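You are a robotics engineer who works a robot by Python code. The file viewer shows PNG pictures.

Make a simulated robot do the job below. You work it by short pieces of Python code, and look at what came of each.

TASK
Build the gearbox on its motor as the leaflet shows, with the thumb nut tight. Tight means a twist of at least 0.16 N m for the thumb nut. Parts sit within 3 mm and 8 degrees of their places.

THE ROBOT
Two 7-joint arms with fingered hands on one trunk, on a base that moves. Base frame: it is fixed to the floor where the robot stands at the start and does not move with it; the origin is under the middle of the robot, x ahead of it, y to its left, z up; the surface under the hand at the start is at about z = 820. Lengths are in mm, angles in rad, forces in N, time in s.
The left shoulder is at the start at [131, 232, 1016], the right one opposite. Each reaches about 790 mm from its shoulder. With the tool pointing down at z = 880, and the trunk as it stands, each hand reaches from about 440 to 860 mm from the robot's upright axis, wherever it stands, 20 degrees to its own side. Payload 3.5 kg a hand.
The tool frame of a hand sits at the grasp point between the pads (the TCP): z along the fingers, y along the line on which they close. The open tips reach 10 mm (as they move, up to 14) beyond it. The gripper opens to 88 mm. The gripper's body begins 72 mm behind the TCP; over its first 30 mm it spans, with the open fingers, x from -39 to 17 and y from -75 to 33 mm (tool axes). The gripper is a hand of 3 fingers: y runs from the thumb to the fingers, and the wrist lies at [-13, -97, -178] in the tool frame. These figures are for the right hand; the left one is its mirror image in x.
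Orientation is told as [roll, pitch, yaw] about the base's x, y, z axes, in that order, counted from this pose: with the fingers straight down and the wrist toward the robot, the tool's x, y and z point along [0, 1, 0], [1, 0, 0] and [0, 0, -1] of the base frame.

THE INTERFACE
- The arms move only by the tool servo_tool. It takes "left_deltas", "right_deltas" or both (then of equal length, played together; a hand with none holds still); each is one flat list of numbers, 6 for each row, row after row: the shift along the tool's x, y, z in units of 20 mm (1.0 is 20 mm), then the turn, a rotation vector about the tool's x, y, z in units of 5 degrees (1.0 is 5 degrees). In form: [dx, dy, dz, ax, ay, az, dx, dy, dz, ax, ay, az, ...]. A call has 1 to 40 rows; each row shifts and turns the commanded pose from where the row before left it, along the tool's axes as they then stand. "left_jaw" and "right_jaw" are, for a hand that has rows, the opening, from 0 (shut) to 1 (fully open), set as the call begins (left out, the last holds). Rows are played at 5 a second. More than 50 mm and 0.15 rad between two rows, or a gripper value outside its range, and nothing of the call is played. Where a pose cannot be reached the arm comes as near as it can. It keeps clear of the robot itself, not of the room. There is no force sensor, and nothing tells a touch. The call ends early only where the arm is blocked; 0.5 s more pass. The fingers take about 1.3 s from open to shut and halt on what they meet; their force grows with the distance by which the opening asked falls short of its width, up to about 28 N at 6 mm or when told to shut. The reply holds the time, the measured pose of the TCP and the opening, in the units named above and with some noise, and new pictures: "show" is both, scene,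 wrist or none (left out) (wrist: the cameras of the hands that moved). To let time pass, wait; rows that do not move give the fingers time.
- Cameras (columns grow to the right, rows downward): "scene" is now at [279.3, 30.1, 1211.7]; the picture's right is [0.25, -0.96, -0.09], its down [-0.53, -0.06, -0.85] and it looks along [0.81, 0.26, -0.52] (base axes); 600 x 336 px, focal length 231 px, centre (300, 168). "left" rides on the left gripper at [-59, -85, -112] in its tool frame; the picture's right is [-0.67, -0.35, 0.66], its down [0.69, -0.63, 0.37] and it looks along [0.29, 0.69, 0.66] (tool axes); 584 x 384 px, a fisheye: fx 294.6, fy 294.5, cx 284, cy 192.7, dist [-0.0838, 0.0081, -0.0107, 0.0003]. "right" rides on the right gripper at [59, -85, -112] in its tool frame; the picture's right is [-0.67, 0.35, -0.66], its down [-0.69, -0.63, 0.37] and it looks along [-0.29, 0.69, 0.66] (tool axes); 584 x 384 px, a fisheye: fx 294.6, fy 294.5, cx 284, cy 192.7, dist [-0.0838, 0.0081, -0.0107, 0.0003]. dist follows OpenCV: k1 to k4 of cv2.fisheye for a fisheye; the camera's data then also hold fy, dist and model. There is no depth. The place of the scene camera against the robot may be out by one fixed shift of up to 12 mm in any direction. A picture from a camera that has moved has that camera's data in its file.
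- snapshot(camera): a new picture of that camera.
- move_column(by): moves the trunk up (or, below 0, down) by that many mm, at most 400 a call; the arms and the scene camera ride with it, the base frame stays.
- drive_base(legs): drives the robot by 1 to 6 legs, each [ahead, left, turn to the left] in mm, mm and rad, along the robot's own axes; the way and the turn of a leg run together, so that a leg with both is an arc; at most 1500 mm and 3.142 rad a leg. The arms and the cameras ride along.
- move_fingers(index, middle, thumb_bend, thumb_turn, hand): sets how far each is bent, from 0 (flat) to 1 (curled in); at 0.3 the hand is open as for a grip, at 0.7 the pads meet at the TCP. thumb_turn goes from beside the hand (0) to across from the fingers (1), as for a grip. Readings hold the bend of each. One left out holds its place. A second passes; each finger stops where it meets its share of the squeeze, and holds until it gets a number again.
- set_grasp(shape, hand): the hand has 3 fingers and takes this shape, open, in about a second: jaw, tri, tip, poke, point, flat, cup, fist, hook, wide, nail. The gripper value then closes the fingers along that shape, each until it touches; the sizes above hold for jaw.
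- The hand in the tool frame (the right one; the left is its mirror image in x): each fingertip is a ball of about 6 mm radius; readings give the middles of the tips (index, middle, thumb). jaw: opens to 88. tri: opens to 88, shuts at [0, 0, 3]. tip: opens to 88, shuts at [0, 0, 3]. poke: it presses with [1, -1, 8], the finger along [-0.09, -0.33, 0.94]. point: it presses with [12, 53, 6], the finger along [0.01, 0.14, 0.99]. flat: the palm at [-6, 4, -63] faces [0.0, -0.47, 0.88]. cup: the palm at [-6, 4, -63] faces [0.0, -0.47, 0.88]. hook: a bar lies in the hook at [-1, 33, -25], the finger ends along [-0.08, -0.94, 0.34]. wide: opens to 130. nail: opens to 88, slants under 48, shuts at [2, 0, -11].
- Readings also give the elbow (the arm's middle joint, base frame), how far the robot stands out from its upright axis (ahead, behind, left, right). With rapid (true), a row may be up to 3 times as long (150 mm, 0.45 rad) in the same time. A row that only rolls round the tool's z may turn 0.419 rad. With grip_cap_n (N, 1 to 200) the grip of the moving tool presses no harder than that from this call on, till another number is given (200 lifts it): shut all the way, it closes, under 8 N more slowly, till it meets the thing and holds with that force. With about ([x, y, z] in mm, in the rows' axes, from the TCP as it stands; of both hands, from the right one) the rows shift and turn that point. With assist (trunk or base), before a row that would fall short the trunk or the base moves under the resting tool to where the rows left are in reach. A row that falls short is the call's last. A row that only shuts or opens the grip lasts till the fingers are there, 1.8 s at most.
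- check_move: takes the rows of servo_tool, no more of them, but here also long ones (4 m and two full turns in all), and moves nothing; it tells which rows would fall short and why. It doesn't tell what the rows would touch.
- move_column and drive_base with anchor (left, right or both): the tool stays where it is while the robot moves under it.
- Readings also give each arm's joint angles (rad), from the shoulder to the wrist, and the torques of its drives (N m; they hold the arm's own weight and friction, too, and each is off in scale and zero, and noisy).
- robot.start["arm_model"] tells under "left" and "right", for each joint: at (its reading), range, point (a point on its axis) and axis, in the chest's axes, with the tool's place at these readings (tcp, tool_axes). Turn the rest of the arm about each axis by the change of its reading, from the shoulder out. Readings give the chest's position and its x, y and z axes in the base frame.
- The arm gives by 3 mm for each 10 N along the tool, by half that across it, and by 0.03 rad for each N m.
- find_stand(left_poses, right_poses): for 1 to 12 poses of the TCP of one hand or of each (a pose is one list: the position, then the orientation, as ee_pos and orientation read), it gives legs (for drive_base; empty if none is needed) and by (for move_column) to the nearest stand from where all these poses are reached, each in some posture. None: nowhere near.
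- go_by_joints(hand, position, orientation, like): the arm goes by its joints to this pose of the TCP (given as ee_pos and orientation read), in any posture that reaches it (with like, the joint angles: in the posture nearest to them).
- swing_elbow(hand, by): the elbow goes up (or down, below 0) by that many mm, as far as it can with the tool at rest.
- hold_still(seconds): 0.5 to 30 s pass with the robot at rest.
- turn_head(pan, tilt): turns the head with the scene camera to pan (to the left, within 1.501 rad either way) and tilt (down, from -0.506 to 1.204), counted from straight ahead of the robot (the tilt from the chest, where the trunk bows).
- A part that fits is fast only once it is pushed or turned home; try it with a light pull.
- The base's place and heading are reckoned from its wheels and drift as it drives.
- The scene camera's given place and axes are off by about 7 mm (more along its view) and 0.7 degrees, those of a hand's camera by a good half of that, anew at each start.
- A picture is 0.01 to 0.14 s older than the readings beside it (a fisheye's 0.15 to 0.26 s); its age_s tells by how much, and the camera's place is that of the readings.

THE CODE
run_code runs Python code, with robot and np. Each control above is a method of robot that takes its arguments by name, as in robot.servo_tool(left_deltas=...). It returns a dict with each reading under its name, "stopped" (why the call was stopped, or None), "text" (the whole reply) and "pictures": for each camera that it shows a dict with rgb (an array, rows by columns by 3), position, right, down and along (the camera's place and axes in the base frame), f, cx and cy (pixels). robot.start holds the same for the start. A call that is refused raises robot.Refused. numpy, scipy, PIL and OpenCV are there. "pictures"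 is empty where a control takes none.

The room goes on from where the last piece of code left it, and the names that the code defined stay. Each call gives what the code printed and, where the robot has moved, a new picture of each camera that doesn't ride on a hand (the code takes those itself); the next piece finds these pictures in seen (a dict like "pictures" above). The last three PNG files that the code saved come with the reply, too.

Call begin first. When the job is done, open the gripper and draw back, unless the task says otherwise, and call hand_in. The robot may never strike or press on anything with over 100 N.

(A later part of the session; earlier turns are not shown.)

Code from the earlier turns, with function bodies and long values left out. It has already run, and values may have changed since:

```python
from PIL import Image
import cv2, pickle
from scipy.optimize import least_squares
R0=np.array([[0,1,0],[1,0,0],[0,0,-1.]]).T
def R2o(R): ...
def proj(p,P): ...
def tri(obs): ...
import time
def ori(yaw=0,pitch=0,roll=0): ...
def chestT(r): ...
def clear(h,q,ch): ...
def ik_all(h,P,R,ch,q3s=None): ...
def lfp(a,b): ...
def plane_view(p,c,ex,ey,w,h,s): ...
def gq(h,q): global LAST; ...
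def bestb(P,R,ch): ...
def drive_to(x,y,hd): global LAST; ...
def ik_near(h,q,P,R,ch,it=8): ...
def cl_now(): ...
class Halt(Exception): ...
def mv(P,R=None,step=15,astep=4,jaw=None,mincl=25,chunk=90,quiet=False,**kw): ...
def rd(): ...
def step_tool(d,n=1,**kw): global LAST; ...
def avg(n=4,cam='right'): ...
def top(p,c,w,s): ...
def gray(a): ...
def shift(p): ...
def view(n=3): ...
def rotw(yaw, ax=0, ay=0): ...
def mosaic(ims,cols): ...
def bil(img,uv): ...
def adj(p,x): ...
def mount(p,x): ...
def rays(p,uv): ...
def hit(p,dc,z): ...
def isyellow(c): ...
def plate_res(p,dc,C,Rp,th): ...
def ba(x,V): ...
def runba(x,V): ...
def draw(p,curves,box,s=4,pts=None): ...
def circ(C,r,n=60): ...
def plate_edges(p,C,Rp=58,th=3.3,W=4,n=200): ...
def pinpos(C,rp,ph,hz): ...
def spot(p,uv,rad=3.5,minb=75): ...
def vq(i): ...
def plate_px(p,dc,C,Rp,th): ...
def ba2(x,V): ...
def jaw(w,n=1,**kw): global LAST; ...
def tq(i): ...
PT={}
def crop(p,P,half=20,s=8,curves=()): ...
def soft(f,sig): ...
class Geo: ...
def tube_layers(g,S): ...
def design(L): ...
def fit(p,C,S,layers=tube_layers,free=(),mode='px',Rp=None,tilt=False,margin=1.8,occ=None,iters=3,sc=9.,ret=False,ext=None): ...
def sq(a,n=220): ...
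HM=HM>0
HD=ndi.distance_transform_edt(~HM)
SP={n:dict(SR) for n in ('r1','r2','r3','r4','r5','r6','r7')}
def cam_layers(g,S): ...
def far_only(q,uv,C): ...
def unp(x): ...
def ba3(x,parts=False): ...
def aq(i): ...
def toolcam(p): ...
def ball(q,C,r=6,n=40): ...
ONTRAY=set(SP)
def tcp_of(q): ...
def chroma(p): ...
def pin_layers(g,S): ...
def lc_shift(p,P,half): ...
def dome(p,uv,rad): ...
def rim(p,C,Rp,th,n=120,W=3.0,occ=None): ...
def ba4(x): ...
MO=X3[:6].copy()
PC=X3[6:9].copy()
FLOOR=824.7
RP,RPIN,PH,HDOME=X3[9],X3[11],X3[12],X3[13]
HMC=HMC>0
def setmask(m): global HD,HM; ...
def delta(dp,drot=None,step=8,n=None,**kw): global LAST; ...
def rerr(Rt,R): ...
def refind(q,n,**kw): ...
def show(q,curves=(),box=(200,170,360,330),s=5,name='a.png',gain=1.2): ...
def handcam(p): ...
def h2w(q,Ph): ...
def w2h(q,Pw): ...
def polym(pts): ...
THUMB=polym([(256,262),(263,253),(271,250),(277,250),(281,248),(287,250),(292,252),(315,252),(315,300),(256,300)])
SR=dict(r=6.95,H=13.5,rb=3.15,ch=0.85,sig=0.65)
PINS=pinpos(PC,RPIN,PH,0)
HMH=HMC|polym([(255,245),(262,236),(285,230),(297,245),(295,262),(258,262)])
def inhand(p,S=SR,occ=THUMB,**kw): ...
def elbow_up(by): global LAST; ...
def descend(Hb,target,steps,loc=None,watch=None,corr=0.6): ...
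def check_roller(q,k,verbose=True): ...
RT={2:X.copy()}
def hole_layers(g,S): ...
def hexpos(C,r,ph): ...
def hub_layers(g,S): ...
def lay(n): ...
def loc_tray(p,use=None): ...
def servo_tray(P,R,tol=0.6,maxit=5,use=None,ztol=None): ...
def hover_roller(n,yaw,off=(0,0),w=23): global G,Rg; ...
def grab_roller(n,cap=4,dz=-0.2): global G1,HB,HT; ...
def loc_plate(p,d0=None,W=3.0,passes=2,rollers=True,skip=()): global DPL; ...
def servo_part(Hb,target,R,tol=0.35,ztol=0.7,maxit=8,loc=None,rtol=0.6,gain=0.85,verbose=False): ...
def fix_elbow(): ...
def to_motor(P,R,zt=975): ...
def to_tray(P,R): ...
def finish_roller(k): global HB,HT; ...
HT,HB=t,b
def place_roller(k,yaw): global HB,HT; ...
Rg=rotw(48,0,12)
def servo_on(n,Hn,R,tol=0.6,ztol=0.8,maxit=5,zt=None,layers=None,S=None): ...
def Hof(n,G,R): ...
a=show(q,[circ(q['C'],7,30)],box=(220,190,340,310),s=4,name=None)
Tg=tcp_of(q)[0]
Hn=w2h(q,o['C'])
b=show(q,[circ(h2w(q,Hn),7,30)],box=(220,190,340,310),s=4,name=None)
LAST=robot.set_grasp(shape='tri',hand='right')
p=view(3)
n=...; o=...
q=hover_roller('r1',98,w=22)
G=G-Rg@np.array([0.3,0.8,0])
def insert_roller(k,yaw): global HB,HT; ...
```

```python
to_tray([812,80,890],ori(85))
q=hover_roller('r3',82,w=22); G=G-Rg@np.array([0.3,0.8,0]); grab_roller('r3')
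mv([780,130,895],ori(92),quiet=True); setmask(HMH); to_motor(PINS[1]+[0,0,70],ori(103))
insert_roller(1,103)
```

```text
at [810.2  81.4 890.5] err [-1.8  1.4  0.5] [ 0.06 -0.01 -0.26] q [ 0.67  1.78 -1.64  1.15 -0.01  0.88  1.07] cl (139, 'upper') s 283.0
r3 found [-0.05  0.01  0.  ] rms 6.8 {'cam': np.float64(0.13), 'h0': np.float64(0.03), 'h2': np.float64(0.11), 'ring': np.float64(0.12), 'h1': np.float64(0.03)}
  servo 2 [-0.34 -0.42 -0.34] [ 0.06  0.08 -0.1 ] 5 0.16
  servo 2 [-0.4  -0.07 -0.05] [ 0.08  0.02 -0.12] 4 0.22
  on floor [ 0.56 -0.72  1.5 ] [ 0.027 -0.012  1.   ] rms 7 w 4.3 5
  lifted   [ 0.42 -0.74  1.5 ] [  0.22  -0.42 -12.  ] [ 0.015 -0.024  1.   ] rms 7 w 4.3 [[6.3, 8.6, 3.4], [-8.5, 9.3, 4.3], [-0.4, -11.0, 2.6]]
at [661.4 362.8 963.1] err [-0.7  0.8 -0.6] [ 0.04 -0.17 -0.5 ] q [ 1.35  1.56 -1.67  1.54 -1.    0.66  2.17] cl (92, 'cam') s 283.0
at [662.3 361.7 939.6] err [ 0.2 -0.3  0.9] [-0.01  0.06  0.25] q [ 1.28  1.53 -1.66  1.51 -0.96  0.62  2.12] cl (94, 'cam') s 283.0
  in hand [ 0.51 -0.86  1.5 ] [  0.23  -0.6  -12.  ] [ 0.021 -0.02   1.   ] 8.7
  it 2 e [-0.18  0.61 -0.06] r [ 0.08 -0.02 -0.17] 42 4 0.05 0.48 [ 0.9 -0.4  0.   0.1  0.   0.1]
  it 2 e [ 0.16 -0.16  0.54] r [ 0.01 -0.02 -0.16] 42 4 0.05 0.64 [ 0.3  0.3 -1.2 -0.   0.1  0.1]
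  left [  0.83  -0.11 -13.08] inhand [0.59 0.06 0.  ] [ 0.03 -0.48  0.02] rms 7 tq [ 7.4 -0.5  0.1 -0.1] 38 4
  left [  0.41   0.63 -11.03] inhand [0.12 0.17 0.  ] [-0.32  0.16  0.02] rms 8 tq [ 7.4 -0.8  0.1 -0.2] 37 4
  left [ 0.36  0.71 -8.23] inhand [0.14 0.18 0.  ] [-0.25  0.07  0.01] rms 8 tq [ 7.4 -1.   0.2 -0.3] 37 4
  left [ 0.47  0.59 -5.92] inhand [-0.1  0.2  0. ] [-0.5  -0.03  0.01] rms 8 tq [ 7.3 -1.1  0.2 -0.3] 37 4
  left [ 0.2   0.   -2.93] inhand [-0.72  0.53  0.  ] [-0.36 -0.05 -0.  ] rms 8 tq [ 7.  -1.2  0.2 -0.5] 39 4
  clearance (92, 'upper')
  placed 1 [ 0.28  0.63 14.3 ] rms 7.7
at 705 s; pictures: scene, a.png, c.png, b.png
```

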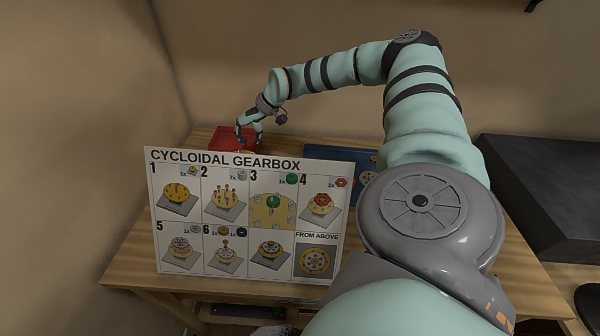

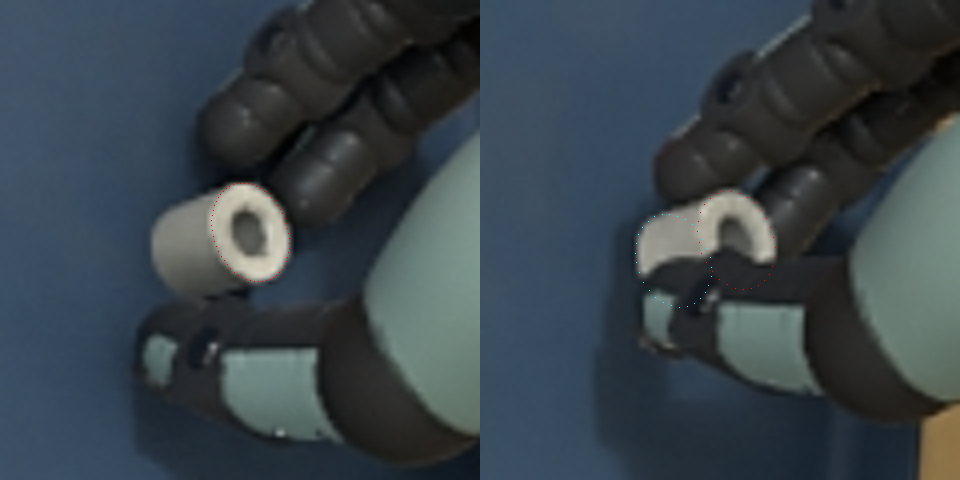

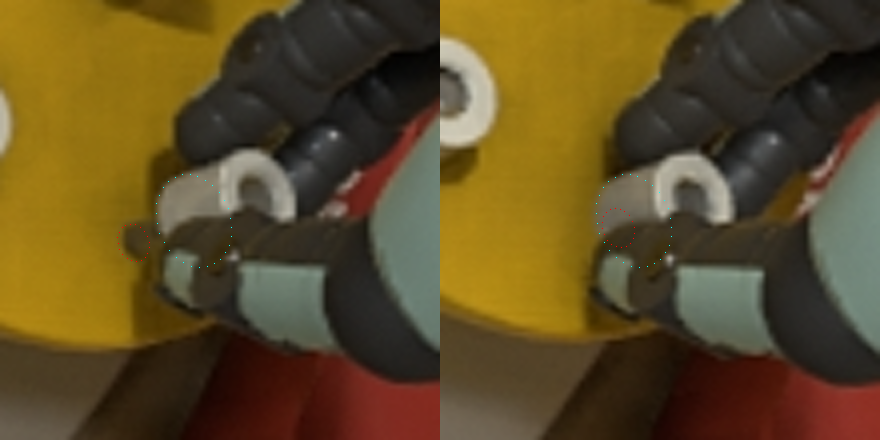

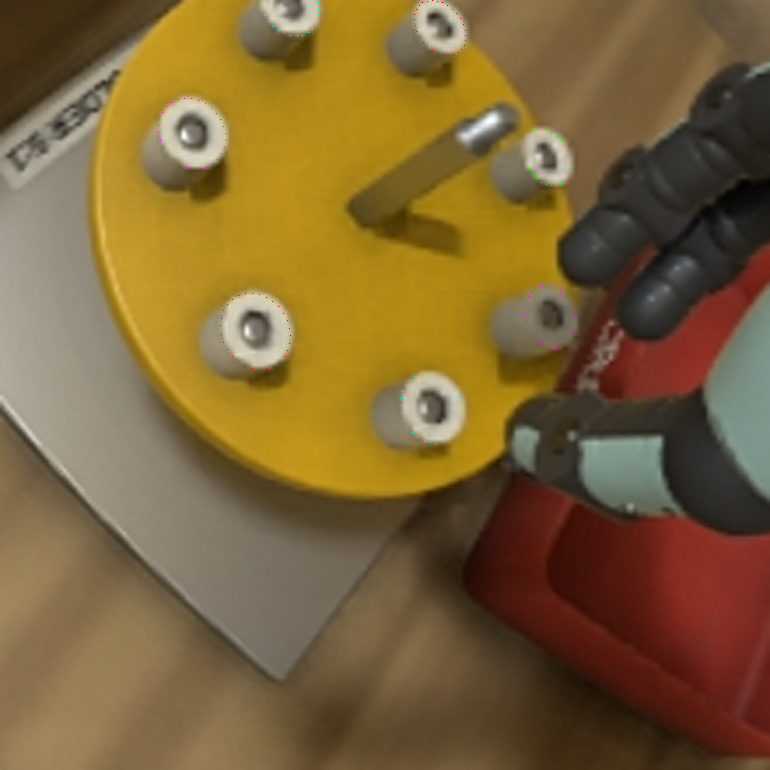

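```python
MV=[]; setmask(HMC); mv([665,365,975],ori(105),quiet=True)
for off,yaw,ax,ay in [((-35,0,75),105,0,0),((-25,-5,72),140,0,0),((-55,60,80),135,0,0),((-20,-60,75),125,0,0),((-30,-110,72),105,0,0),((-15,0,70),120,0,0)]:
    R=rotw(yaw,ax,ay); P=PC+ori(yaw)@np.array([off[0],off[1],-off[2]])
    try: mv(P,R,mincl=40,quiet=True); fix_elbow()
    except Halt as e: print('skip',e); continue
    p=view(4); q=loc_plate(p); MV.append(q); print(np.round(q['d'],1),q['nrim'],q['nob'],round(q['perr'],2),cl_now())
ims=[]
for q in MV:
    d=np.array(q['position'])-PC; d[2]=0; d/=np.linalg.norm(d); e=np.cross([0,0,1],d)
    im=np.clip(plane_view(q,PC+[0,0,28],e,[0,0,-1],22,70,11)*1.2,0,255).astype(np.uint8).copy()
    for z in range(0,61,10): y=int((63-z)*11); im[y,:15]=255
    im[:,121][::8]=255
    cv2.putText(im,'%.0f'%np.degrees(np.arctan2(d[1],d[0])),(100,20),0,0.6,(255,255,255)); ims.append(im)
mosaic(ims,6).save('a.png')
mosaic([crop(q,PC+[0,0,48],20,6) for q in MV],6).save('b.png')
```

```text
[ 0.3 -0.7  0.4  0.1 -0.   0.2] 42 6 0.43 (99, 'cam')
[-0.6  0.4 -0.   0.1  0.1  0.1] 45 6 0.6 (81, 'upper')
[-0.4 -0.  -0.2  0.  -0.   0.1] 52 3 0.28 (76, 'upper')
[ 1.1 -0.8  0.2  0.   0.1  0. ] 47 5 0.4 (97, 'upper')
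[-0.4 -1.6 -0.6 -0.   0.1  0.1] 37 5 0.34 (100, 'cam')
[ 1.4 -0.7 -0.7  0.1  0.   0.1] 39 5 0.5 (96, 'upper')
at 723 s; pictures: scene, a.png, b.png
```

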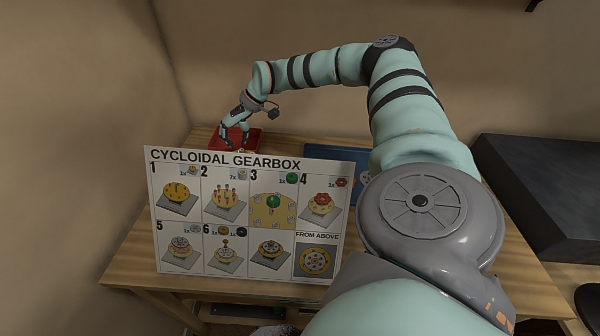

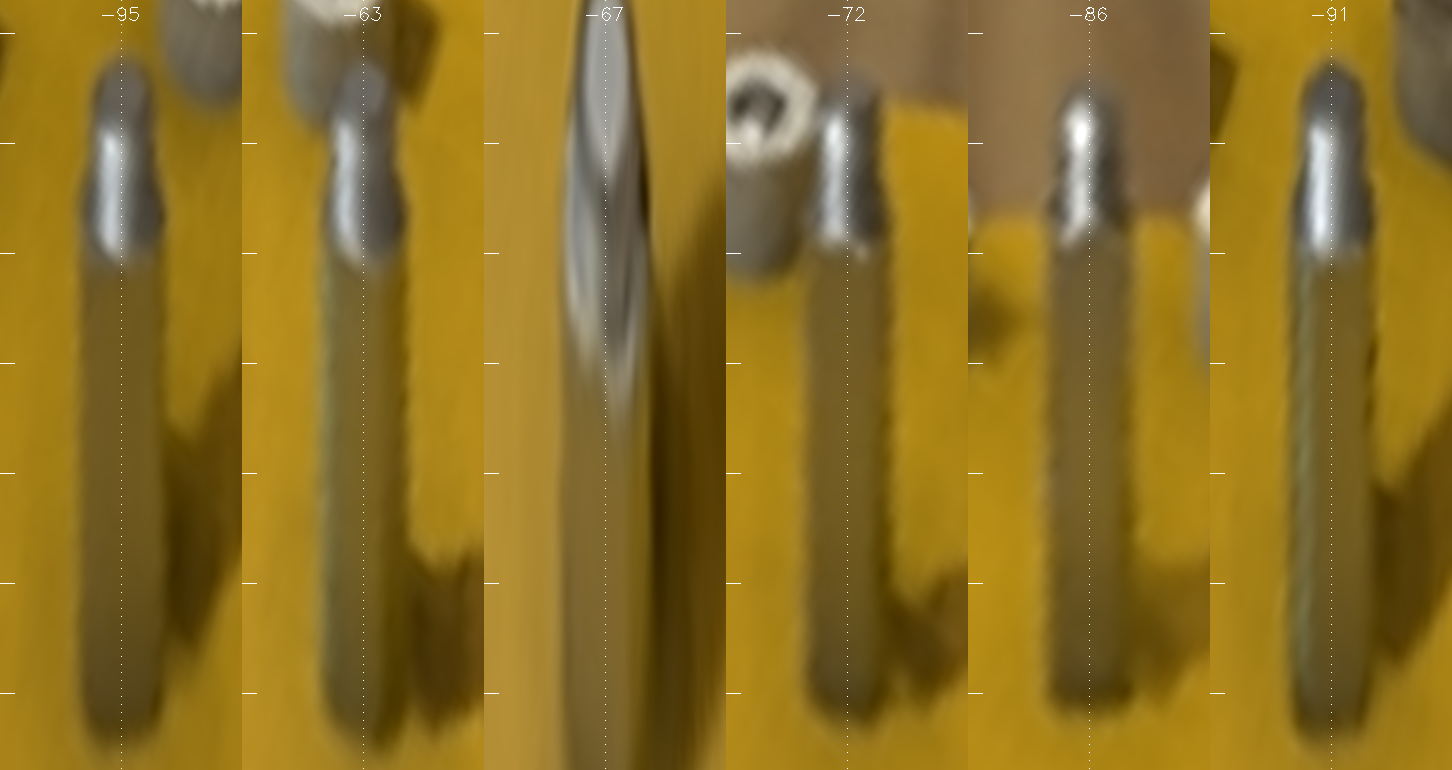

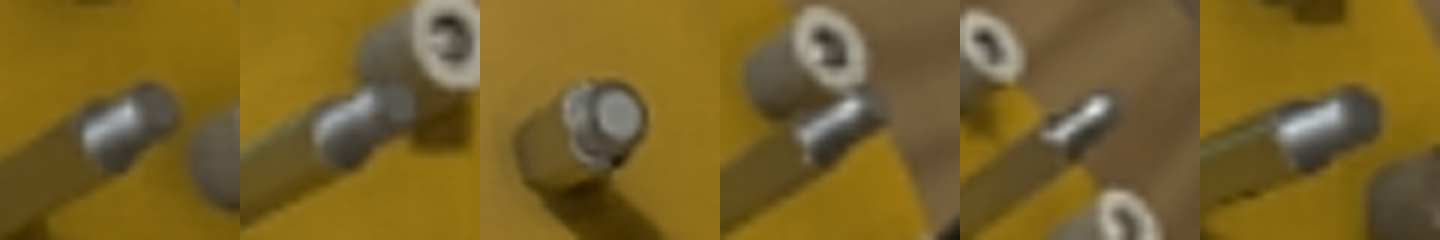

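```python
def tip_layers(g,S):
    f=g.fdisc(0,S['rt']); ft=np.min([g.fdisc(-S['tl']*t,S['rt']+(S['r']-S['rt'])*t) for t in (0,.33,.66,1)],0); fc=g.fcyl(-S['tl'],-S['H'],S['r'])
    return [(None,g.lin(-S['H']/2,S['r']*2,deg=2)),(g.S(np.minimum(fc,ft)),g.wall(-S['H']/2,S['r'])),(g.S(f),g.lin(0,S['rt'])[:1])],np.minimum(fc,ft)
for q in MV:
    q['ob']={}
    for k in range(7):
        u,v=proj(q,RT[k])
        if not(14<u<570 and 14<v<370) or np.hypot(u-284,v-192)>268 or HD[int(v),int(u)]<11: continue
        o=fit(q,RT[k],SR,occ=HM)
        if o['rms']<13: q['ob'][k]=o['uv']
    q['pd']=rays(q,q['rimpts'])
def bam(x):
    P=x[:21].reshape(7,3); r=[]
    for q,d in zip(MV,x[21:].reshape(-1,6)):
        k=adj(q,d); r+=[((proj(k,P[list(q['ob'])])-np.array(list(q['ob'].values())))/0.12).ravel(),plate_px(k,q['pd'],PC,RP,0)/0.4,(d+q['d'])/np.array([1,1,.8,.12,.12,.2])]
    return np.concatenate(r)
s=least_squares(bam,np.r_[np.array([RT[k] for k in range(7)]).ravel(),np.zeros(6*len(MV))],loss='soft_l1',f_scale=2); P=s.x[:21].reshape(7,3)
print(np.round(P-PINS,2),[sum(k in q['ob'] for q in MV) for k in range(7)]); print('centre',P.mean(0)-PC,'radius',np.linalg.norm((P-P.mean(0))[:,:2],axis=1), 'phase',(np.degrees(np.arctan2(*(P-P.mean(0))[:,1::-1].T))-np.arange(7)*360/7+180)%360-180)
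for k in range(7): RT[k]=P[k].copy()
MV=[adj(q,d) for q,d in zip(MV,s.x[21:].reshape(-1,6))]
ob=[]
for i in (0,2,5):
    o=fit(MV[i],PC+[0,0,54],dict(rt=2.0,r=2.9,tl=1.5,H=6,sig=.7),tip_layers,margin=1.0,iters=4); ob.append((MV[i],*o['uv'])); print(o['rms'])
X,e=tri(ob); print('tip',X-PC,e)
to_tray([690,230,900],ori(100)); mv([684,228,870],ori(100))
p=view(4); q=loc_tray(p); print(q['ob'],q['position']); CQ=q
im=np.clip(top(q,PT['cam'],90,10)*1.3,0,255).astype(np.uint8); Image.fromarray(im).save('a.png')
```

```text
[[-0.03  0.64 14.48]
 [ 0.33  0.69 14.23]
 [ 0.12  0.52 14.5 ]
 [ 0.26  0.41 14.39]
 [-0.2   0.56 14.3 ]
 [ 0.03  0.55 14.49]
 [ 0.23  0.56 14.6 ]] [5, 5, 2, 3, 6, 5, 5]
centre [ 0.107  0.558 14.428] radius [44.288 44.496 44.374 44.292 44.534 44.452 44.289] phase [-84.697 -84.241 -84.592 -84.792 -84.201 -84.507 -84.424]
13.625116527108595
10.050090742796657
16.09397211424201
tip [ 0.485  1.006 51.069] [array([-0.2,  0. ]), array([-0. ,  1.5]), array([-0.1, -1.3])]
at [688.9 231.9 899.5] err [-1.1  1.9 -0.5] [ 0.02 -0.11  0.15] q [ 0.98  1.77 -1.62  1.63 -0.53  0.52  1.63] cl (100, 'cam') s 283.0
at [684.  226.7 869.6] err [ 0.  -1.3 -0.4] [-0.01  0.4  -0.31] q [ 0.9   1.72 -1.6   1.61 -0.42  0.47  1.54] cl (92, 'fore') s 283.0
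{'cam': np.float64(0.02)} [634.218 126.321 986.919]
at 732 s; pictures: scene, a.png
```

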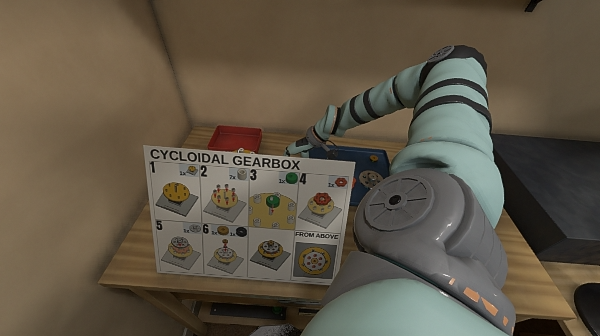

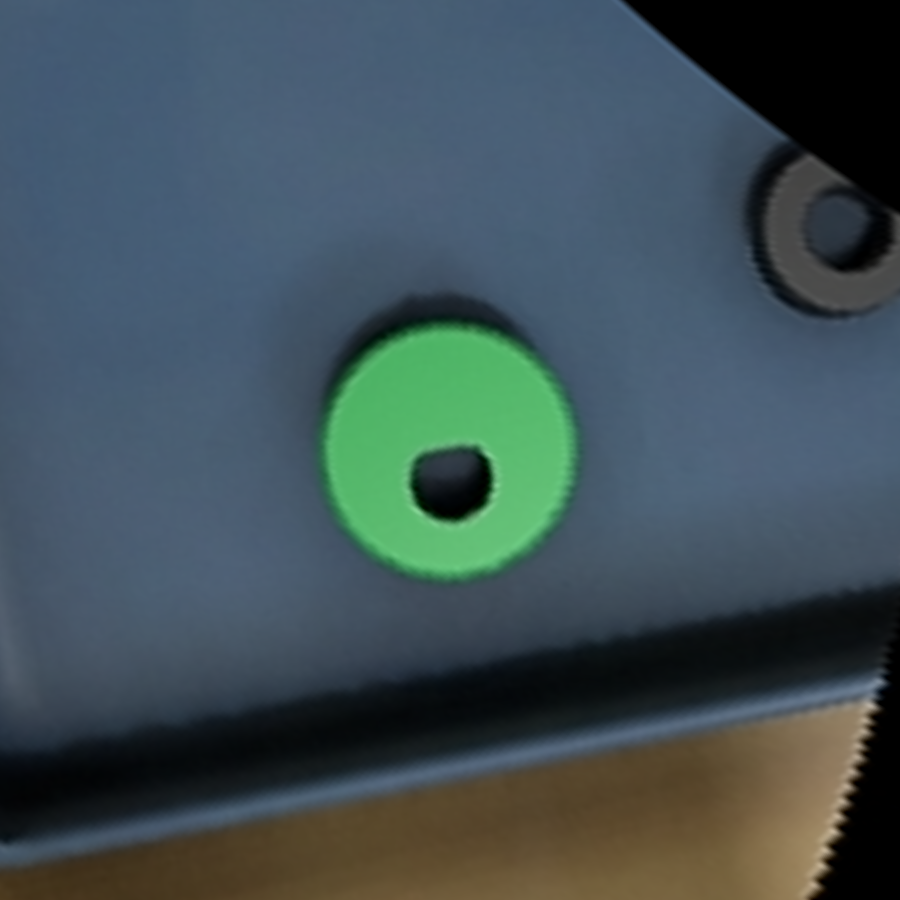

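```python
AX=np.r_[P.mean(0)[:2],PC[2]+0.6]
def dcam_layers(g,S):
    a=np.radians(S['ang']); u=np.array([np.cos(a),np.sin(a)]); c=-S['e']*u; r,H=S['r'],S['H']
    def fd(z): return np.maximum(g.fdisc(z,S['rb'],c),(g.h(z)-c)@u-S['fl'])
    L=[(None,g.lin(-H/2,r*1.5,deg=2)),(g.cyl(-0.5,-H,r),g.wall(-H/2,r)),(g.disc(0,r-S['oc']),g.lin(0,r)),(g.S(fd(0)),g.lin(0,S['rb'],c))]
    return L,g.fcyl(0,-H,r)
SC=dict(r=12.7,H=11.2,e=2.8,rb=4.2,fl=3.2,ang=4.,oc=0.5,sig=0.7); ims=[]
for q in (CQ,aq(12+2),aq(12+1)):
    o=fit(q,PT['cam'],SC,dcam_layers,mode='xy',free=('r','e','rb','fl','ang'),ret=True,iters=3); print(o['C'],{k:round(float(v),2) for k,v in o['S'].items()},o['rms']); ims+=[sq(o['img'],260),sq(o['syn'],260)]
mosaic(ims,6).save('a.png')
```

```text
[632.844 132.008 835.917] {'r': 12.82, 'H': 11.2, 'e': 2.83, 'rb': 4.11, 'fl': 3.11, 'ang': 6.07, 'oc': 0.5, 'sig': 0.7} 4.944958552378309
[633.199 131.718 835.917] {'r': 13.03, 'H': 11.2, 'e': 3.23, 'rb': 3.91, 'fl': 3.02, 'ang': 0.86, 'oc': 0.5, 'sig': 0.7} 4.7585189802496854
[633.273 131.722 835.917] {'r': 12.99, 'H': 11.2, 'e': 3.33, 'rb': 3.85, 'fl': 3.07, 'ang': 1.59, 'oc': 0.5, 'sig': 0.7} 4.473591458259348
at 732 s; pictures: a.png
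```

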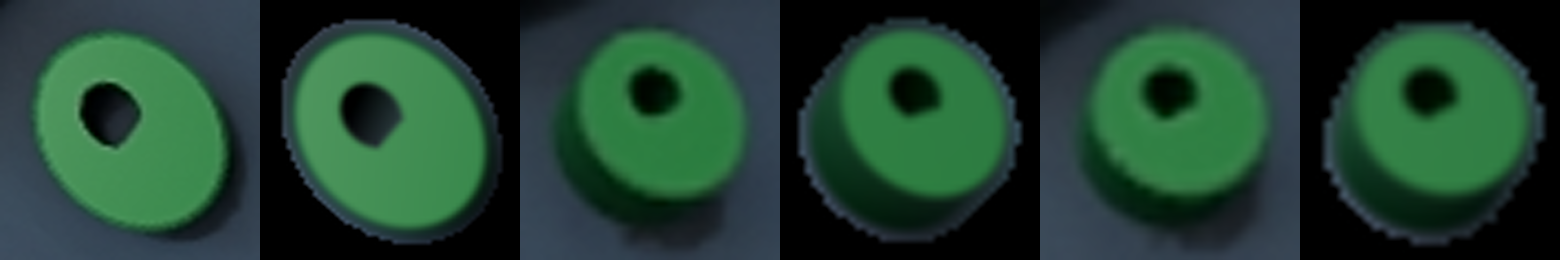

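```python
def dcam_layers(g,S):
    a=np.radians(S['ang']); u=np.array([np.cos(a),np.sin(a)]); c=-S['e']*u; r,H,oc=S['r'],S['H'],S['oc']
    def fd(z): return np.maximum(g.fdisc(z,S['rb'],c),(g.h(z)-c)@u-S['fl'])
    fch=np.minimum(g.fdisc(-oc,r),g.fdisc(0,r-oc))
    L=[(None,g.lin(-H/2,r*1.5,deg=2)),(g.cyl(-oc,-H,r),g.wall(-H/2,r)),(g.S(fch),g.ring(0)),(g.disc(0,r-oc),g.lin(0,r)),(g.S(fd(0)),g.lin(0,S['rb'],c))]
    return L,g.fcyl(0,-H,r)
SC=dict(r=12.9,H=11.2,e=2.85,rb=4.05,fl=3.1,ang=4.,oc=0.9,sig=0.7)
for q in (CQ,aq(12+2),aq(12+1),aq(12+3),aq(12+6)):
    o=fit(q,PT['cam'],SC,dcam_layers,mode='xy',free=('r','e','ang','oc'),iters=3); print(o['C'],{k:round(float(v),2) for k,v in o['S'].items() if k in('r','e','ang','oc')},round(o['rms'],1))
ch=chestT(LAST)
for P_,ys in (([633,132,836],(110,125,135)),([690,135,836],(80,90,140,150))):
    print([(y,[(min(clear('right',q,ch).values()),round(float(q[5]),2),round(float(q[3]),2)) for q,mg in ik_all('right',P_,ori(y),ch,np.array([-1.7])) if q[5]>0 and abs(q[4])<1.6]) for y in ys])
```

```text
[632.876 132.04  835.917] {'r': 13.34, 'e': 2.92, 'ang': 6.7, 'oc': 1.02} 5.0
[632.881 132.148 835.917] {'r': 12.73, 'e': 2.87, 'ang': 8.05, 'oc': 0.96} 3.5
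[632.856 132.052 835.917] {'r': 12.6, 'e': 2.83, 'ang': 6.72, 'oc': 1.12} 3.4
[632.855 132.095 835.917] {'r': 12.72, 'e': 2.67, 'ang': 5.74, 'oc': 0.96} 3.6
[632.937 131.962 835.917] {'r': 12.57, 'e': 3.0, 'ang': 3.38, 'oc': 0.8} 4.5
[(110, [(53, 0.5, 1.76)]), (125, [(41, 0.72, 1.66)]), (135, [(34, 0.86, 1.6)])]
[(80, [(96, 0.25, 1.73)]), (90, [(104, 0.4, 1.65)]), (140, [(86, 1.17, 1.26)]), (150, [(82, 1.3, 1.2)])]
at 732 s; pictures: none, as the robot has not moved
```

```python
SC.update(r=12.7,e=2.85,oc=1.0,ang=6.5); PT['cam']=np.array([632.87,132.05,835.92]); SP['cam']=SC
def lay(n): return dcam_layers if n=='cam' else hole_layers if n[0]=='h' else tube_layers
HM36=polym([(272,212),(280,196),(312,170),(366,146),(388,145),(440,166),(490,213),(584,175),(584,384),(438,384),(438,330),(400,272),(332,314),(296,322),(240,306),(238,280),(250,264),(300,262),(312,240),(288,238),(272,228)])
def thumbmask(p,grow=1.5):
    """thumb as seen now: outline of the roller grip, shifted by where the thumb's tip now is"""
    hc=handcam(p); ty=np.mean(p['tips'][2][1]); d=proj(hc,R0@np.array([0,ty,2.5]))-proj(hc,R0@np.array([0,-10.3,2.5]))
    return polym(np.array([(255,262),(263,252),(271,249),(277,249),(281,247),(287,249),(292,251),(318,251),(330,300),(255,300)])+d-[0,grow-1.5])
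def camfit(q,C,occ,free=('ang',),**kw):
    return fit(q,C,SP['cam'],dcam_layers,mode='xy',free=free,occ=occ,**kw)
def grab_cam(yaw,cap=5):
    global Rg,Tg
    n='cam'; Rg=ori(yaw); G=np.r_[PT[n][:2],FLOOR+11.6]-Rg@np.array([0.3,0.6,0]); setmask(HM36)
    mv(G+[0,0,42],Rg,jaw=36/88,quiet=True); p=view(2); q=loc_tray(p,ONTRAY-{n}); o=camfit(q,PT[n],HM); print('found',np.round(o['C']-PT[n],2),round(float(o['S']['ang']),1),round(o['rms'],1))
    if o['rms']>10 or np.linalg.norm(o['C']-PT[n])>2.5: show(q,[circ(PT[n],12.7)]); raise Halt('cam not as mapped')
    q=servo_on(n,Hof(n,G+[0,0,16],Rg),Rg,ztol=1.5); q=servo_on(n,Hof(n,G,Rg),Rg,ztol=0.6)
    p=view(3); q=loc_tray(p,ONTRAY-{n}); o1=camfit(q,PT[n],thumbmask(p)); a=show(q,[circ(o1['C'],12.7)],box=(215,180,345,310),s=4,name=None)
    jaw(0,grip_cap_n=cap); p=view(3); q=loc_tray(p,ONTRAY-{n}); Tg=tcp_of(q)[0]; o2=camfit(q,o1['C'],thumbmask(p)); b=show(q,[circ(o2['C'],12.7)],box=(215,180,345,310),s=4,name=None)
    print('angle open %.1f closed %.1f'%(o1['S']['ang'],o2['S']['ang']),'rms %.1f %.1f'%(o1['rms'],o2['rms']),'in hand',np.round(w2h(q,o2['C']),2),'w',p['w'],q['nob'],cl_now()); mosaic([a,b],2).save('a.png')
    return q,o1,o2
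def put_cam(xy,yaw,dang):
    n='cam'; R=ori(yaw); delta([0,0,8],step=3); mv([xy[0],xy[1],Tg[2]+8],R,step=8,quiet=True); ONTRAY.discard(n)
    q=servo_tray([xy[0],xy[1],Tg[2]+3],R,tol=2,ztol=0.8); q=servo_tray([xy[0],xy[1],Tg[2]+0.1],R,tol=2,ztol=0.5,maxit=3)
    jaw(38,n=3); delta([0,0,22],step=5); mv([xy[0]+25,xy[1]+35,880],ori(max(yaw,95)),quiet=True); p=view(3); q=loc_tray(p)
    SP[n]['ang']+=dang; o=camfit(q,[xy[0],xy[1],835.92],HM,iters=5); PT[n]=o['C']; SP[n]['ang']=float(o['S']['ang']); ONTRAY.add(n); print('cam at',o['C'],SP[n]['ang'],o['rms'],q['nob'])
    Image.fromarray(np.clip(top(q,PT[n],50,8)*1.3,0,255).astype(np.uint8)).save('b.png')
mv([650,150,880],ori(118),quiet=True)
q,o1,o2=grab_cam(122); put_cam((692,136),86,-36)
```

```text
found [0.05 0.25 0.  ] 6.9 3.6
  servo 2 [ 0.04 -0.13 -0.52] [0.32 0.26 0.02] 1 rms 4
  servo 5 [ 0.05 -0.67 -0.24] [ 0.3   0.17 -0.14] 1 rms 4
angle open 4.7 closed 3.6 rms 4.3 4.3 in hand [ 2.11  0.82 -0.58] w 20.9 1 (42, 'fing')
  servo 1 [ 0.1  -0.49 -0.38] [ 0.12 -0.12 -0.02] 1 0.01
  servo 1 [ 0.11 -0.04 -0.43] [ 0.27 -0.09  0.06] 1 0.02
cam at [690.157 137.052 835.92 ] -30.660994443205514 3.5095241314825842 1
at 758 s; pictures: scene, a.png, b.png
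```

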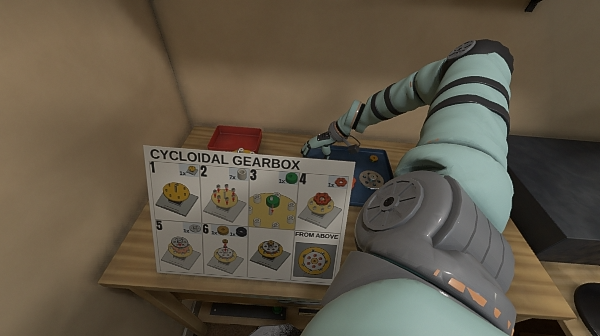

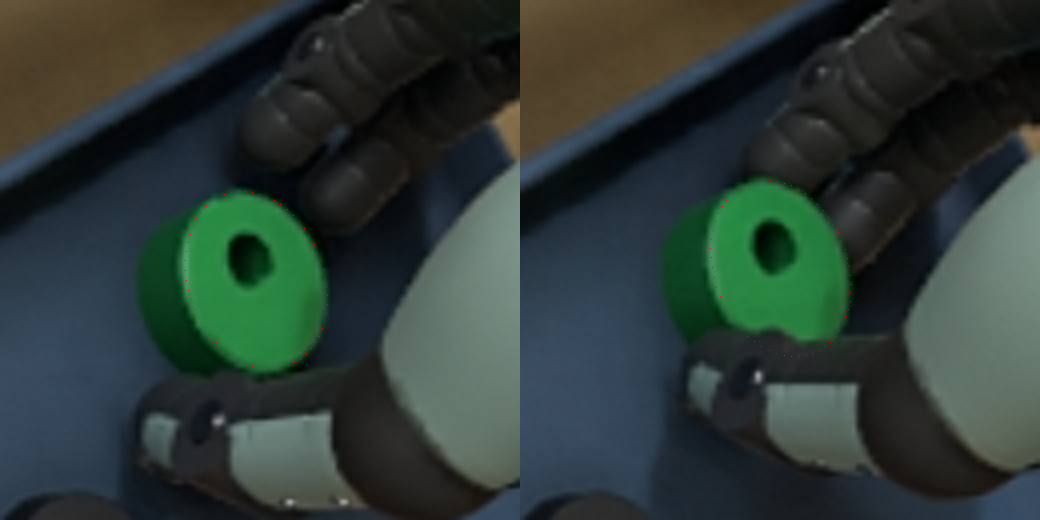

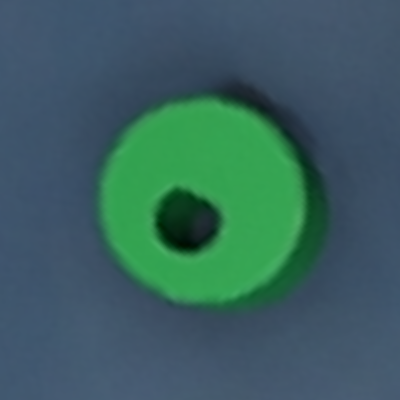

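```python
q,o1,o2=grab_cam(130); put_cam((692,136),94,-36)
RV=[]; setmask(HM36)
for P_,y in (([742,232,872],100),([760,165,880],100),([745,90,885],105),([770,60,890],80),([735,20,880],110)):
    mv(P_,ori(y),quiet=True); p=view(4); q=loc_tray(p); RV.append(q); o=camfit(q,PT['cam'],HM); print(q['ob'],np.round(o['C']-PT['cam'],2),round(float(o['S']['ang']),1),round(o['rms'],1))
mosaic([np.clip(top(q,[709,68,836],100,5)*1.1,0,255) for q in RV[1:4]],3).save('c.png')
```

```text
found [0.1 0.1 0. ] -30.6 3.1
  servo 2 [-0.02  0.54 -1.28] [ 0.15 -0.04 -0.37] 1 rms 4
  servo 2 [-0.09 -0.48  0.15] [ 0.09  0.   -0.27] 1 rms 4
angle open -29.6 closed -32.4 rms 4.4 4.5 in hand [ 1.17  1.15 -0.1 ] w 20.3 1 (92, 'fing')
  servo 2 [-0.63  0.07  0.18] [-0.12  0.08  0.04] 1 0.01
  servo 3 [-0.61 -0.57  1.04] [-0.21  0.11  0.06] 1 0.02
cam at [690.427 136.462 835.92 ] -66.58186880871371 3.6236633600825536 1
{'cam': np.float64(0.02)} [0.01 0.01 0.  ] -66.3 4.5
{'cam': np.float64(0.06), 'ring': np.float64(0.07)} [0.05 0.03 0.  ] -66.1 3.4
{'cam': np.float64(0.23), 'h2': np.float64(0.03), 'h3': np.float64(0.1), 'ring': np.float64(0.17), 'h1': np.float64(0.19)} [0.13 0.19 0.  ] -65.9 3.7
{'cam': np.float64(0.22), 'h0': np.float64(0.15), 'h2': np.float64(0.02), 'h3': np.float64(0.17), 'ring': np.float64(0.14), 'h1': np.float64(0.18)} [0.11 0.16 0.  ] -67.2 3.5
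{'cam': np.float64(0.27), 'h0': np.float64(0.15), 'h2': np.float64(0.2), 'h3': np.float64(0.09), 'ring': np.float64(0.15), 'h1': np.float64(0.19), 'h5': np.float64(0.07), 'h4': np.float64(0.23)} [0.11 0.16 0.  ] -70.6 4.0
at 796 s; pictures: scene, a.png, b.png, c.png
```

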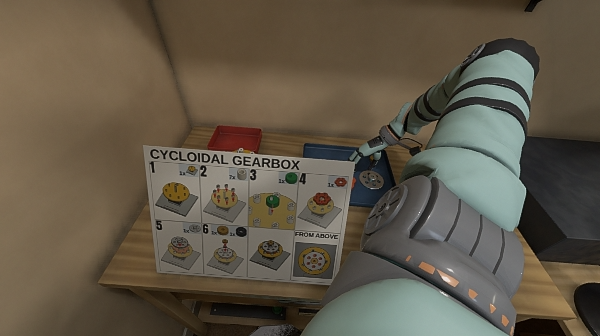

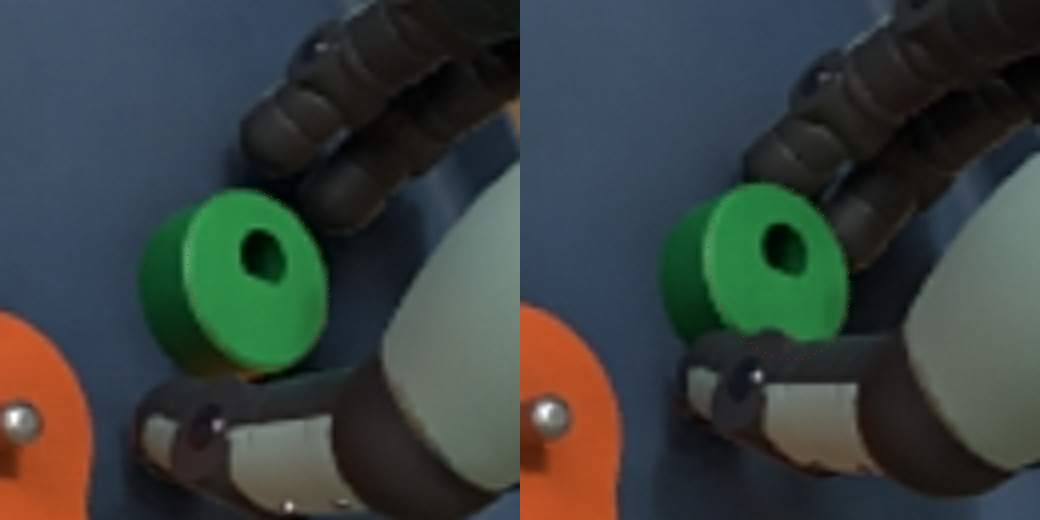

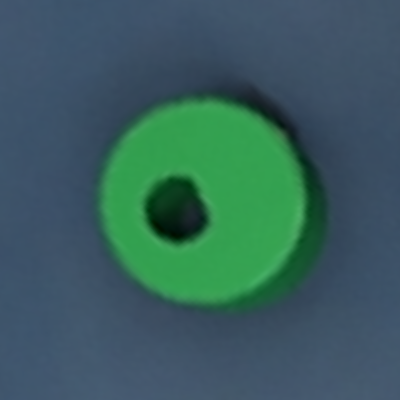

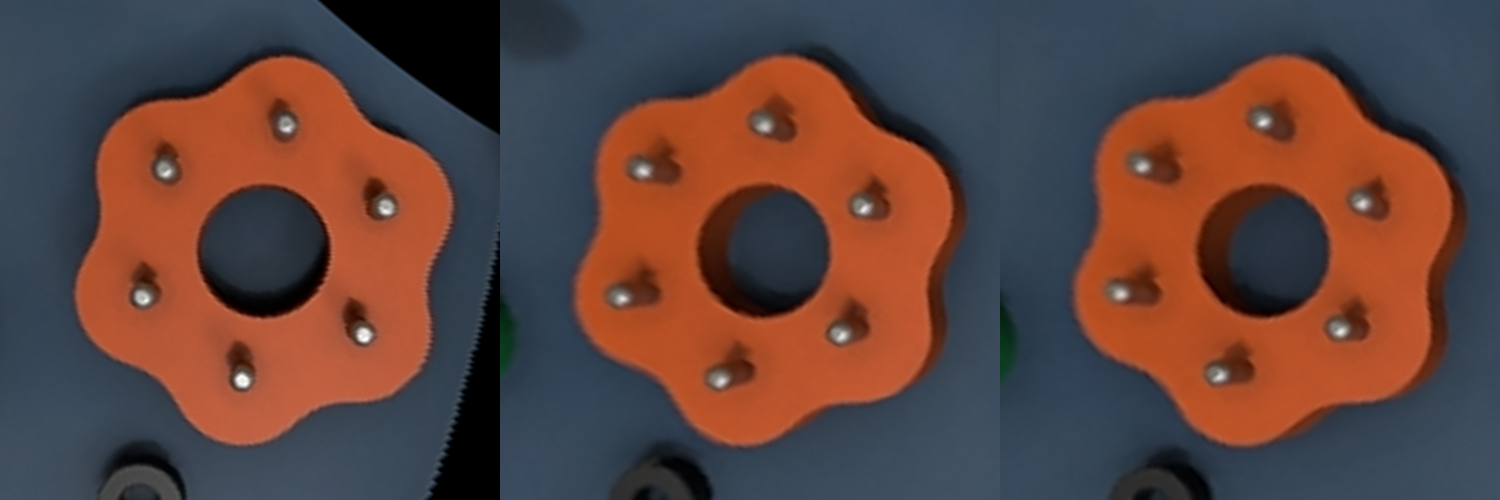

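```python
SP['cam']['ang']=-66.3
def cyc_table(R=44.4,e=2.85,Rr=7.6,N=7):
    t=np.linspace(0,2*np.pi,2000,endpoint=False); z=R*np.exp(1j*t)+e*np.exp(1j*N*t); dz=1j*R*np.exp(1j*t)+1j*N*e*np.exp(1j*N*t); w=z-Rr*(-1j*dz/np.abs(dz))
    a=np.angle(w)%(2*np.pi); i=np.argsort(a); return a[i],np.abs(w)[i]
def red_outline(S,n=240):
    ta,tr=cyc_table(44.4,S['e'],S['Rr']); a=np.linspace(0,2*np.pi,n,endpoint=False); r=np.interp(a,ta,tr,period=2*np.pi); a=a+np.radians(S['ang']); return np.stack([r*np.cos(a),r*np.sin(a),0*a],1)
def red_layers(g,S):
    ta,tr=cyc_table(44.4,S['e'],S['Rr']); a0=np.radians(S['ang']); H=S['H']
    def fo(z):
        h=g.h(z); return np.linalg.norm(h,axis=-1)-np.interp(np.arctan2(h[...,1],h[...,0])-a0,ta,tr,period=2*np.pi)
    fw=np.min([fo(-H*t) for t in np.linspace(0,1,7)],0); ft=fo(0); fh=g.fdisc(0,S['rb'])
    hw=g.h(-H/2); aw=np.arctan2(hw[...,1],hw[...,0])-a0
    pc=hexpos([0,0,0],24.5,S['ang'])[:,:2]; fp=np.min([g.fcyl(0,S['ph']-2,2.5,c) for c in pc],0)
    L=[(None,g.lin(-H/2,45,deg=2)),(g.S(fw),g.lin(-H/2,40,deg=2)+[np.cos(6*aw),np.sin(6*aw)]),(g.S(ft),g.lin(0,40,deg=2)),(g.S(fh),g.ring(0)),(g.S(np.maximum(fh,g.fdisc(-H,S['rb']))),g.lin(-H,13))]
    # only the bands round the edges count; pins are left out
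    band=np.minimum(np.maximum(fw,-ft-1.0),np.maximum(fh-1.0,-1.0-np.maximum(fh,g.fdisc(-H,S['rb']))))
    return L,np.where(fp<1.2,99,band)
SD=dict(r=41,H=10,e=2.85,Rr=7.7,rb=13.1,ang=-10.,ph=9,sig=0.7); ob=[]; C=np.array([709,65.3,835.5]); ims=[]
t0=time.time()
for q in RV[1:]:
    o=fit(q,C,SD,red_layers,free=('ang','Rr','rb','H'),occ=HM,iters=2,ret=True); ob.append((q,*o['uv'])); print({k:round(float(v),2) for k,v in o['S'].items()},round(o['rms'],1)); ims+=[sq(o['img'],380),sq(o['syn'],380)]
X,e=tri(ob); print(X,e,time.time()-t0); mosaic(ims[2:],2).save('a.png')
pt=[]
for P_ in hexpos(X+[0,0,8],24.5,-10):
    ob=[(q,*spot(q,proj(q,P_),3.5,60)) for q in RV[1:] if HD[int(proj(q,P_)[1]),int(proj(q,P_)[0])]>6 and spot(q,proj(q,P_),3.5,60) is not None]
    Y,e=tri(ob); pt.append(Y-X)
pt=np.array(pt); print(pt[:,2],np.linalg.norm((pt-pt.mean(0))[:,:2],axis=1),np.degrees(np.arctan2(*(pt-pt.mean(0))[:,1::-1].T))%60)
```

```text
{'r': 41.0, 'H': 14.57, 'e': 2.85, 'Rr': 7.82, 'rb': 13.31, 'ang': -9.64, 'ph': 9.0, 'sig': 0.7} 7.0
{'r': 41.0, 'H': 11.58, 'e': 2.85, 'Rr': 7.91, 'rb': 13.24, 'ang': -9.51, 'ph': 9.0, 'sig': 0.7} 6.3
{'r': 41.0, 'H': 11.86, 'e': 2.85, 'Rr': 7.93, 'rb': 13.22, 'ang': -9.52, 'ph': 9.0, 'sig': 0.7} 5.9
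{'r': 41.0, 'H': 11.65, 'e': 2.85, 'Rr': 7.94, 'rb': 13.14, 'ang': -9.26, 'ph': 9.0, 'sig': 0.7} 6.8
[708.821  65.218 836.244] [array([0., 0.]), array([ 0.1, -0. ]), array([-0.1,  0. ]), array([-0., -0.])] 11.7907133102417
[8.634 8.855 8.824 8.528 8.506 8.716] [24.38  24.293 24.447 24.453 24.348 24.494] [50.196 50.252 50.23  50.038 50.307 50.384]
at 796 s; pictures: a.png
```

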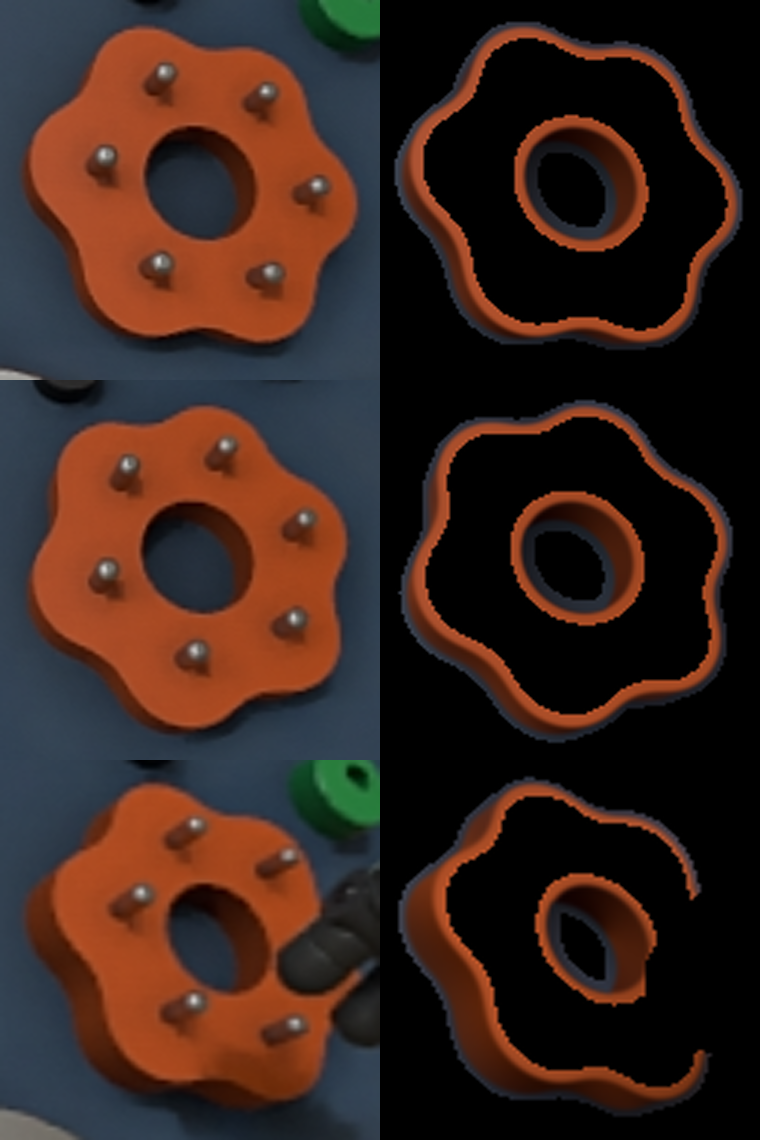

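```python
SD.update(H=11.6,Rr=7.9,rb=13.2,ang=-9.55); PT['red']=X.copy()
PT['hred']=X.copy(); SP['hred']=dict(r=13.2,H=11.6,sig=0.7); ONTRAY.add('hred')
RPINS=X+pt
_lt=loc_tray
def loc_tray(p,use=None):
    q=mount(p,MO); ob={}; P3={}; use=ONTRAY if use is None else use
    for n in use:
        u,v=proj(q,PT[n])
        if not(14<u<570 and 14<v<370) or np.hypot(u-284,v-192)>268 or HD[int(v),int(u)]<11: continue
        o=fit(q,PT[n],SP[n],lay(n),occ=HM,iters=2)
        if o and o['rms']<12 and np.linalg.norm(o['uv']-[u,v])<6: ob[n]=o['uv']; P3[n]=PT[n]
    if 'hred' in use:
        for j,Pj in enumerate(RPINS):
            u,v=proj(q,Pj)
            if not(14<u<570 and 14<v<370) or np.hypot(u-284,v-192)>268 or HD[int(v),int(u)]<8: continue
            s=spot(p,(u,v),4.0,60)
            if s is not None and np.linalg.norm(s-[u,v])<4: ob['p%d'%j]=s; P3['p%d'%j]=Pj
    if not ob: q['nob']=0; q['err']=0; q['ob']={}; return q
    Pn=np.array([P3[n] for n in ob]); uv=np.array(list(ob.values())); sg=np.array([{'h':0.25,'p':0.5}.get(n[0],0.15) for n in ob])
    s=least_squares(lambda d:np.r_[((proj(adj(q,d),Pn)-uv)/sg[:,None]).ravel(),d/np.array([.8,.8,.7,.12,.12,.15])],np.zeros(6),loss='cauchy',f_scale=2.5)
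    q=adj(q,s.x); q['nob']=len(ob); e=np.linalg.norm(proj(q,Pn)-uv,axis=1); q['err']=e.max(); q['ob']={k:float(v) for k,v in zip(ob,np.round(e,2))}; return q
mv([715,110,885],ori(120),quiet=True)
q,o1,o2=grab_cam(133,cap=6); print(q['ob']); ONTRAY.discard('cam')
def yaw_of(q): return np.degrees(R2o(tcp_of(q)[1])[2])
HT=w2h(q,o2['C']); AH=o2['S']['ang']-yaw_of(q); print(HT,AH, 'bias open',o1['S']['ang']+66.3)
def cam_inhand(p,free=('ang',)):
    S=dict(SP['cam']); S['ang']=AH
    o=fit(handcam(p),HT,S,dcam_layers,mode='xy',free=free,occ=thumbmask(p),tilt=True); a=np.radians(o['S']['ang']); u=np.array([np.cos(a),np.sin(a),0])
    return o['C'],o['C']+o['R']@(-S['e']*u-[0,0,S['H']]),o['R'][:,2],o['rms'],float(o['S']['ang'])
print('floor',cam_inhand(view(3)))
delta([0,0,25],step=6); p=view(3); print('lifted',cam_inhand(p))
```

```text
found [0.26 0.08 0.  ] -66.7 3.2
  servo 2 [0.2  0.36 0.35] [-0.03  0.06  0.29] 8 rms 4
  servo 2 [-0.34  0.36 -0.59] [-0.08  0.06  0.29] 8 rms 4
angle open -68.3 closed -63.9 rms 4.5 4.7 in hand [ 0.89 -0.09 -1.  ] w 19.4 8 (91, 'fing')
{'hred': 0.23, 'ring': 0.09, 'p0': 0.25, 'p1': 0.27, 'p2': 0.44, 'p3': 0.06, 'p4': 0.68, 'p5': 0.52}
[ 0.886 -0.094 -0.995] -196.63164202340067 bias open -2.009588600748046
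floor (array([ 1.012, -0.006, -0.995]), array([  3.298,  -1.339, -12.245]), array([0.036, 0.034, 0.999]), np.float64(4.2373841604749), -199.53776754736273)
lifted (array([ 1.022,  0.027, -0.995]), array([  3.153,  -1.357, -12.27 ]), array([0.048, 0.036, 0.998]), np.float64(6.310103686845003), -200.12040441734962)
at 811 s; pictures: scene, a.png
```

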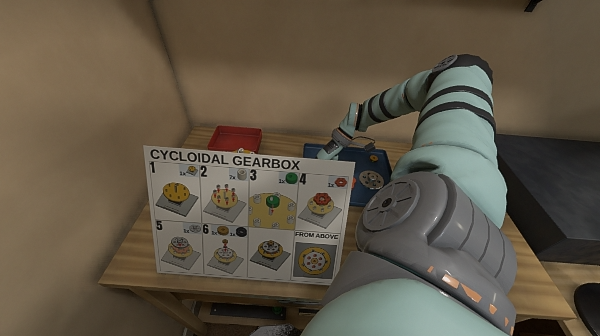

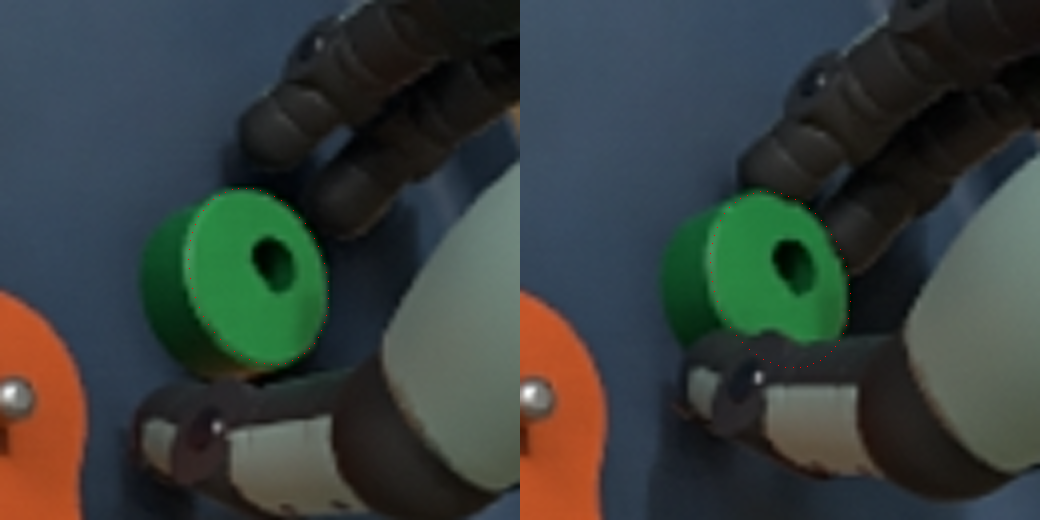

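```python
AH=-198.5; CH=HT.copy()
def cam_watch(p):
    S=dict(SP['cam']); S['ang']=AH
    o=fit(handcam(p),CH,S,dcam_layers,mode='xy',free=('ang',),occ=thumbmask(p),iters=2); a=np.radians(o['S']['ang']); h=o['C']-S['e']*np.array([np.cos(a),np.sin(a),0])
    cam_watch.ang=float(o['S']['ang']); return h,h-[0,0,11.2],None,o['rms']
HT,HB,_,rms=cam_watch(view(3)); print(HT,HB,cam_watch.ang,rms)
HMCAM=HM36|polym([(250,240),(262,226),(285,224),(302,245),(302,270),(252,270)]); setmask(HMCAM)
Rk=ori(114); to_motor(AX+[0,0,90]-Rk@R0.T@(HB*[1,1,0]),Rk,zt=985)
p=view(3); print(cam_watch(p),cam_watch.ang); HT,HB,_,_=cam_watch(p)
q=servo_part(HB,AX+[0,0,62],Rk,tol=0.8,ztol=1.5); q=servo_part(HB,AX+[0,0,56.5],Rk,tol=0.35)
show(q,[circ(AX+[0,0,43],4,20),h2w(q,circ(HT,4.05,20)),circ(AX,4,20)],box=(170,200,330,330),s=6);
```

```text
[ 3.6   -0.887 -0.995] [  3.6    -0.887 -12.195] -197.79229953920475 6.34735465565416
elbow [606.1, 43.6, 1274.7] [ 1.5   1.53 -1.76  1.56 -0.95  0.77  2.  ] (86, 'cam') [626.6, 383.9, 987.1]
at [625.2 380.8 983.5] err [-0.5 -2.3 -0.8] [-0.31 -0.01  0.3 ] q [ 1.49  1.52 -1.76  1.55 -0.95  0.78  1.99] cl (86, 'cam') s 283.0
(array([ 3.572, -0.245, -0.995]), array([  3.572,  -0.245, -12.195]), None, np.float64(9.401975569585938)) -193.5697340636489
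  it 3 e [ 0.36  0.46 -0.16] r [ 0.32 -0.01 -0.36] 30 5 0.07 0.2 [-1.   0.9 -0.4  0.   0.1  0.1]
  it 2 e [0.08 0.16 0.12] r [ 0.33 -0.07 -0.35] 34 5 0.08 0.24 [ 0.2  0.3 -0.2 -0.   0.1  0.1]
at 829 s; pictures: scene, a.png
```

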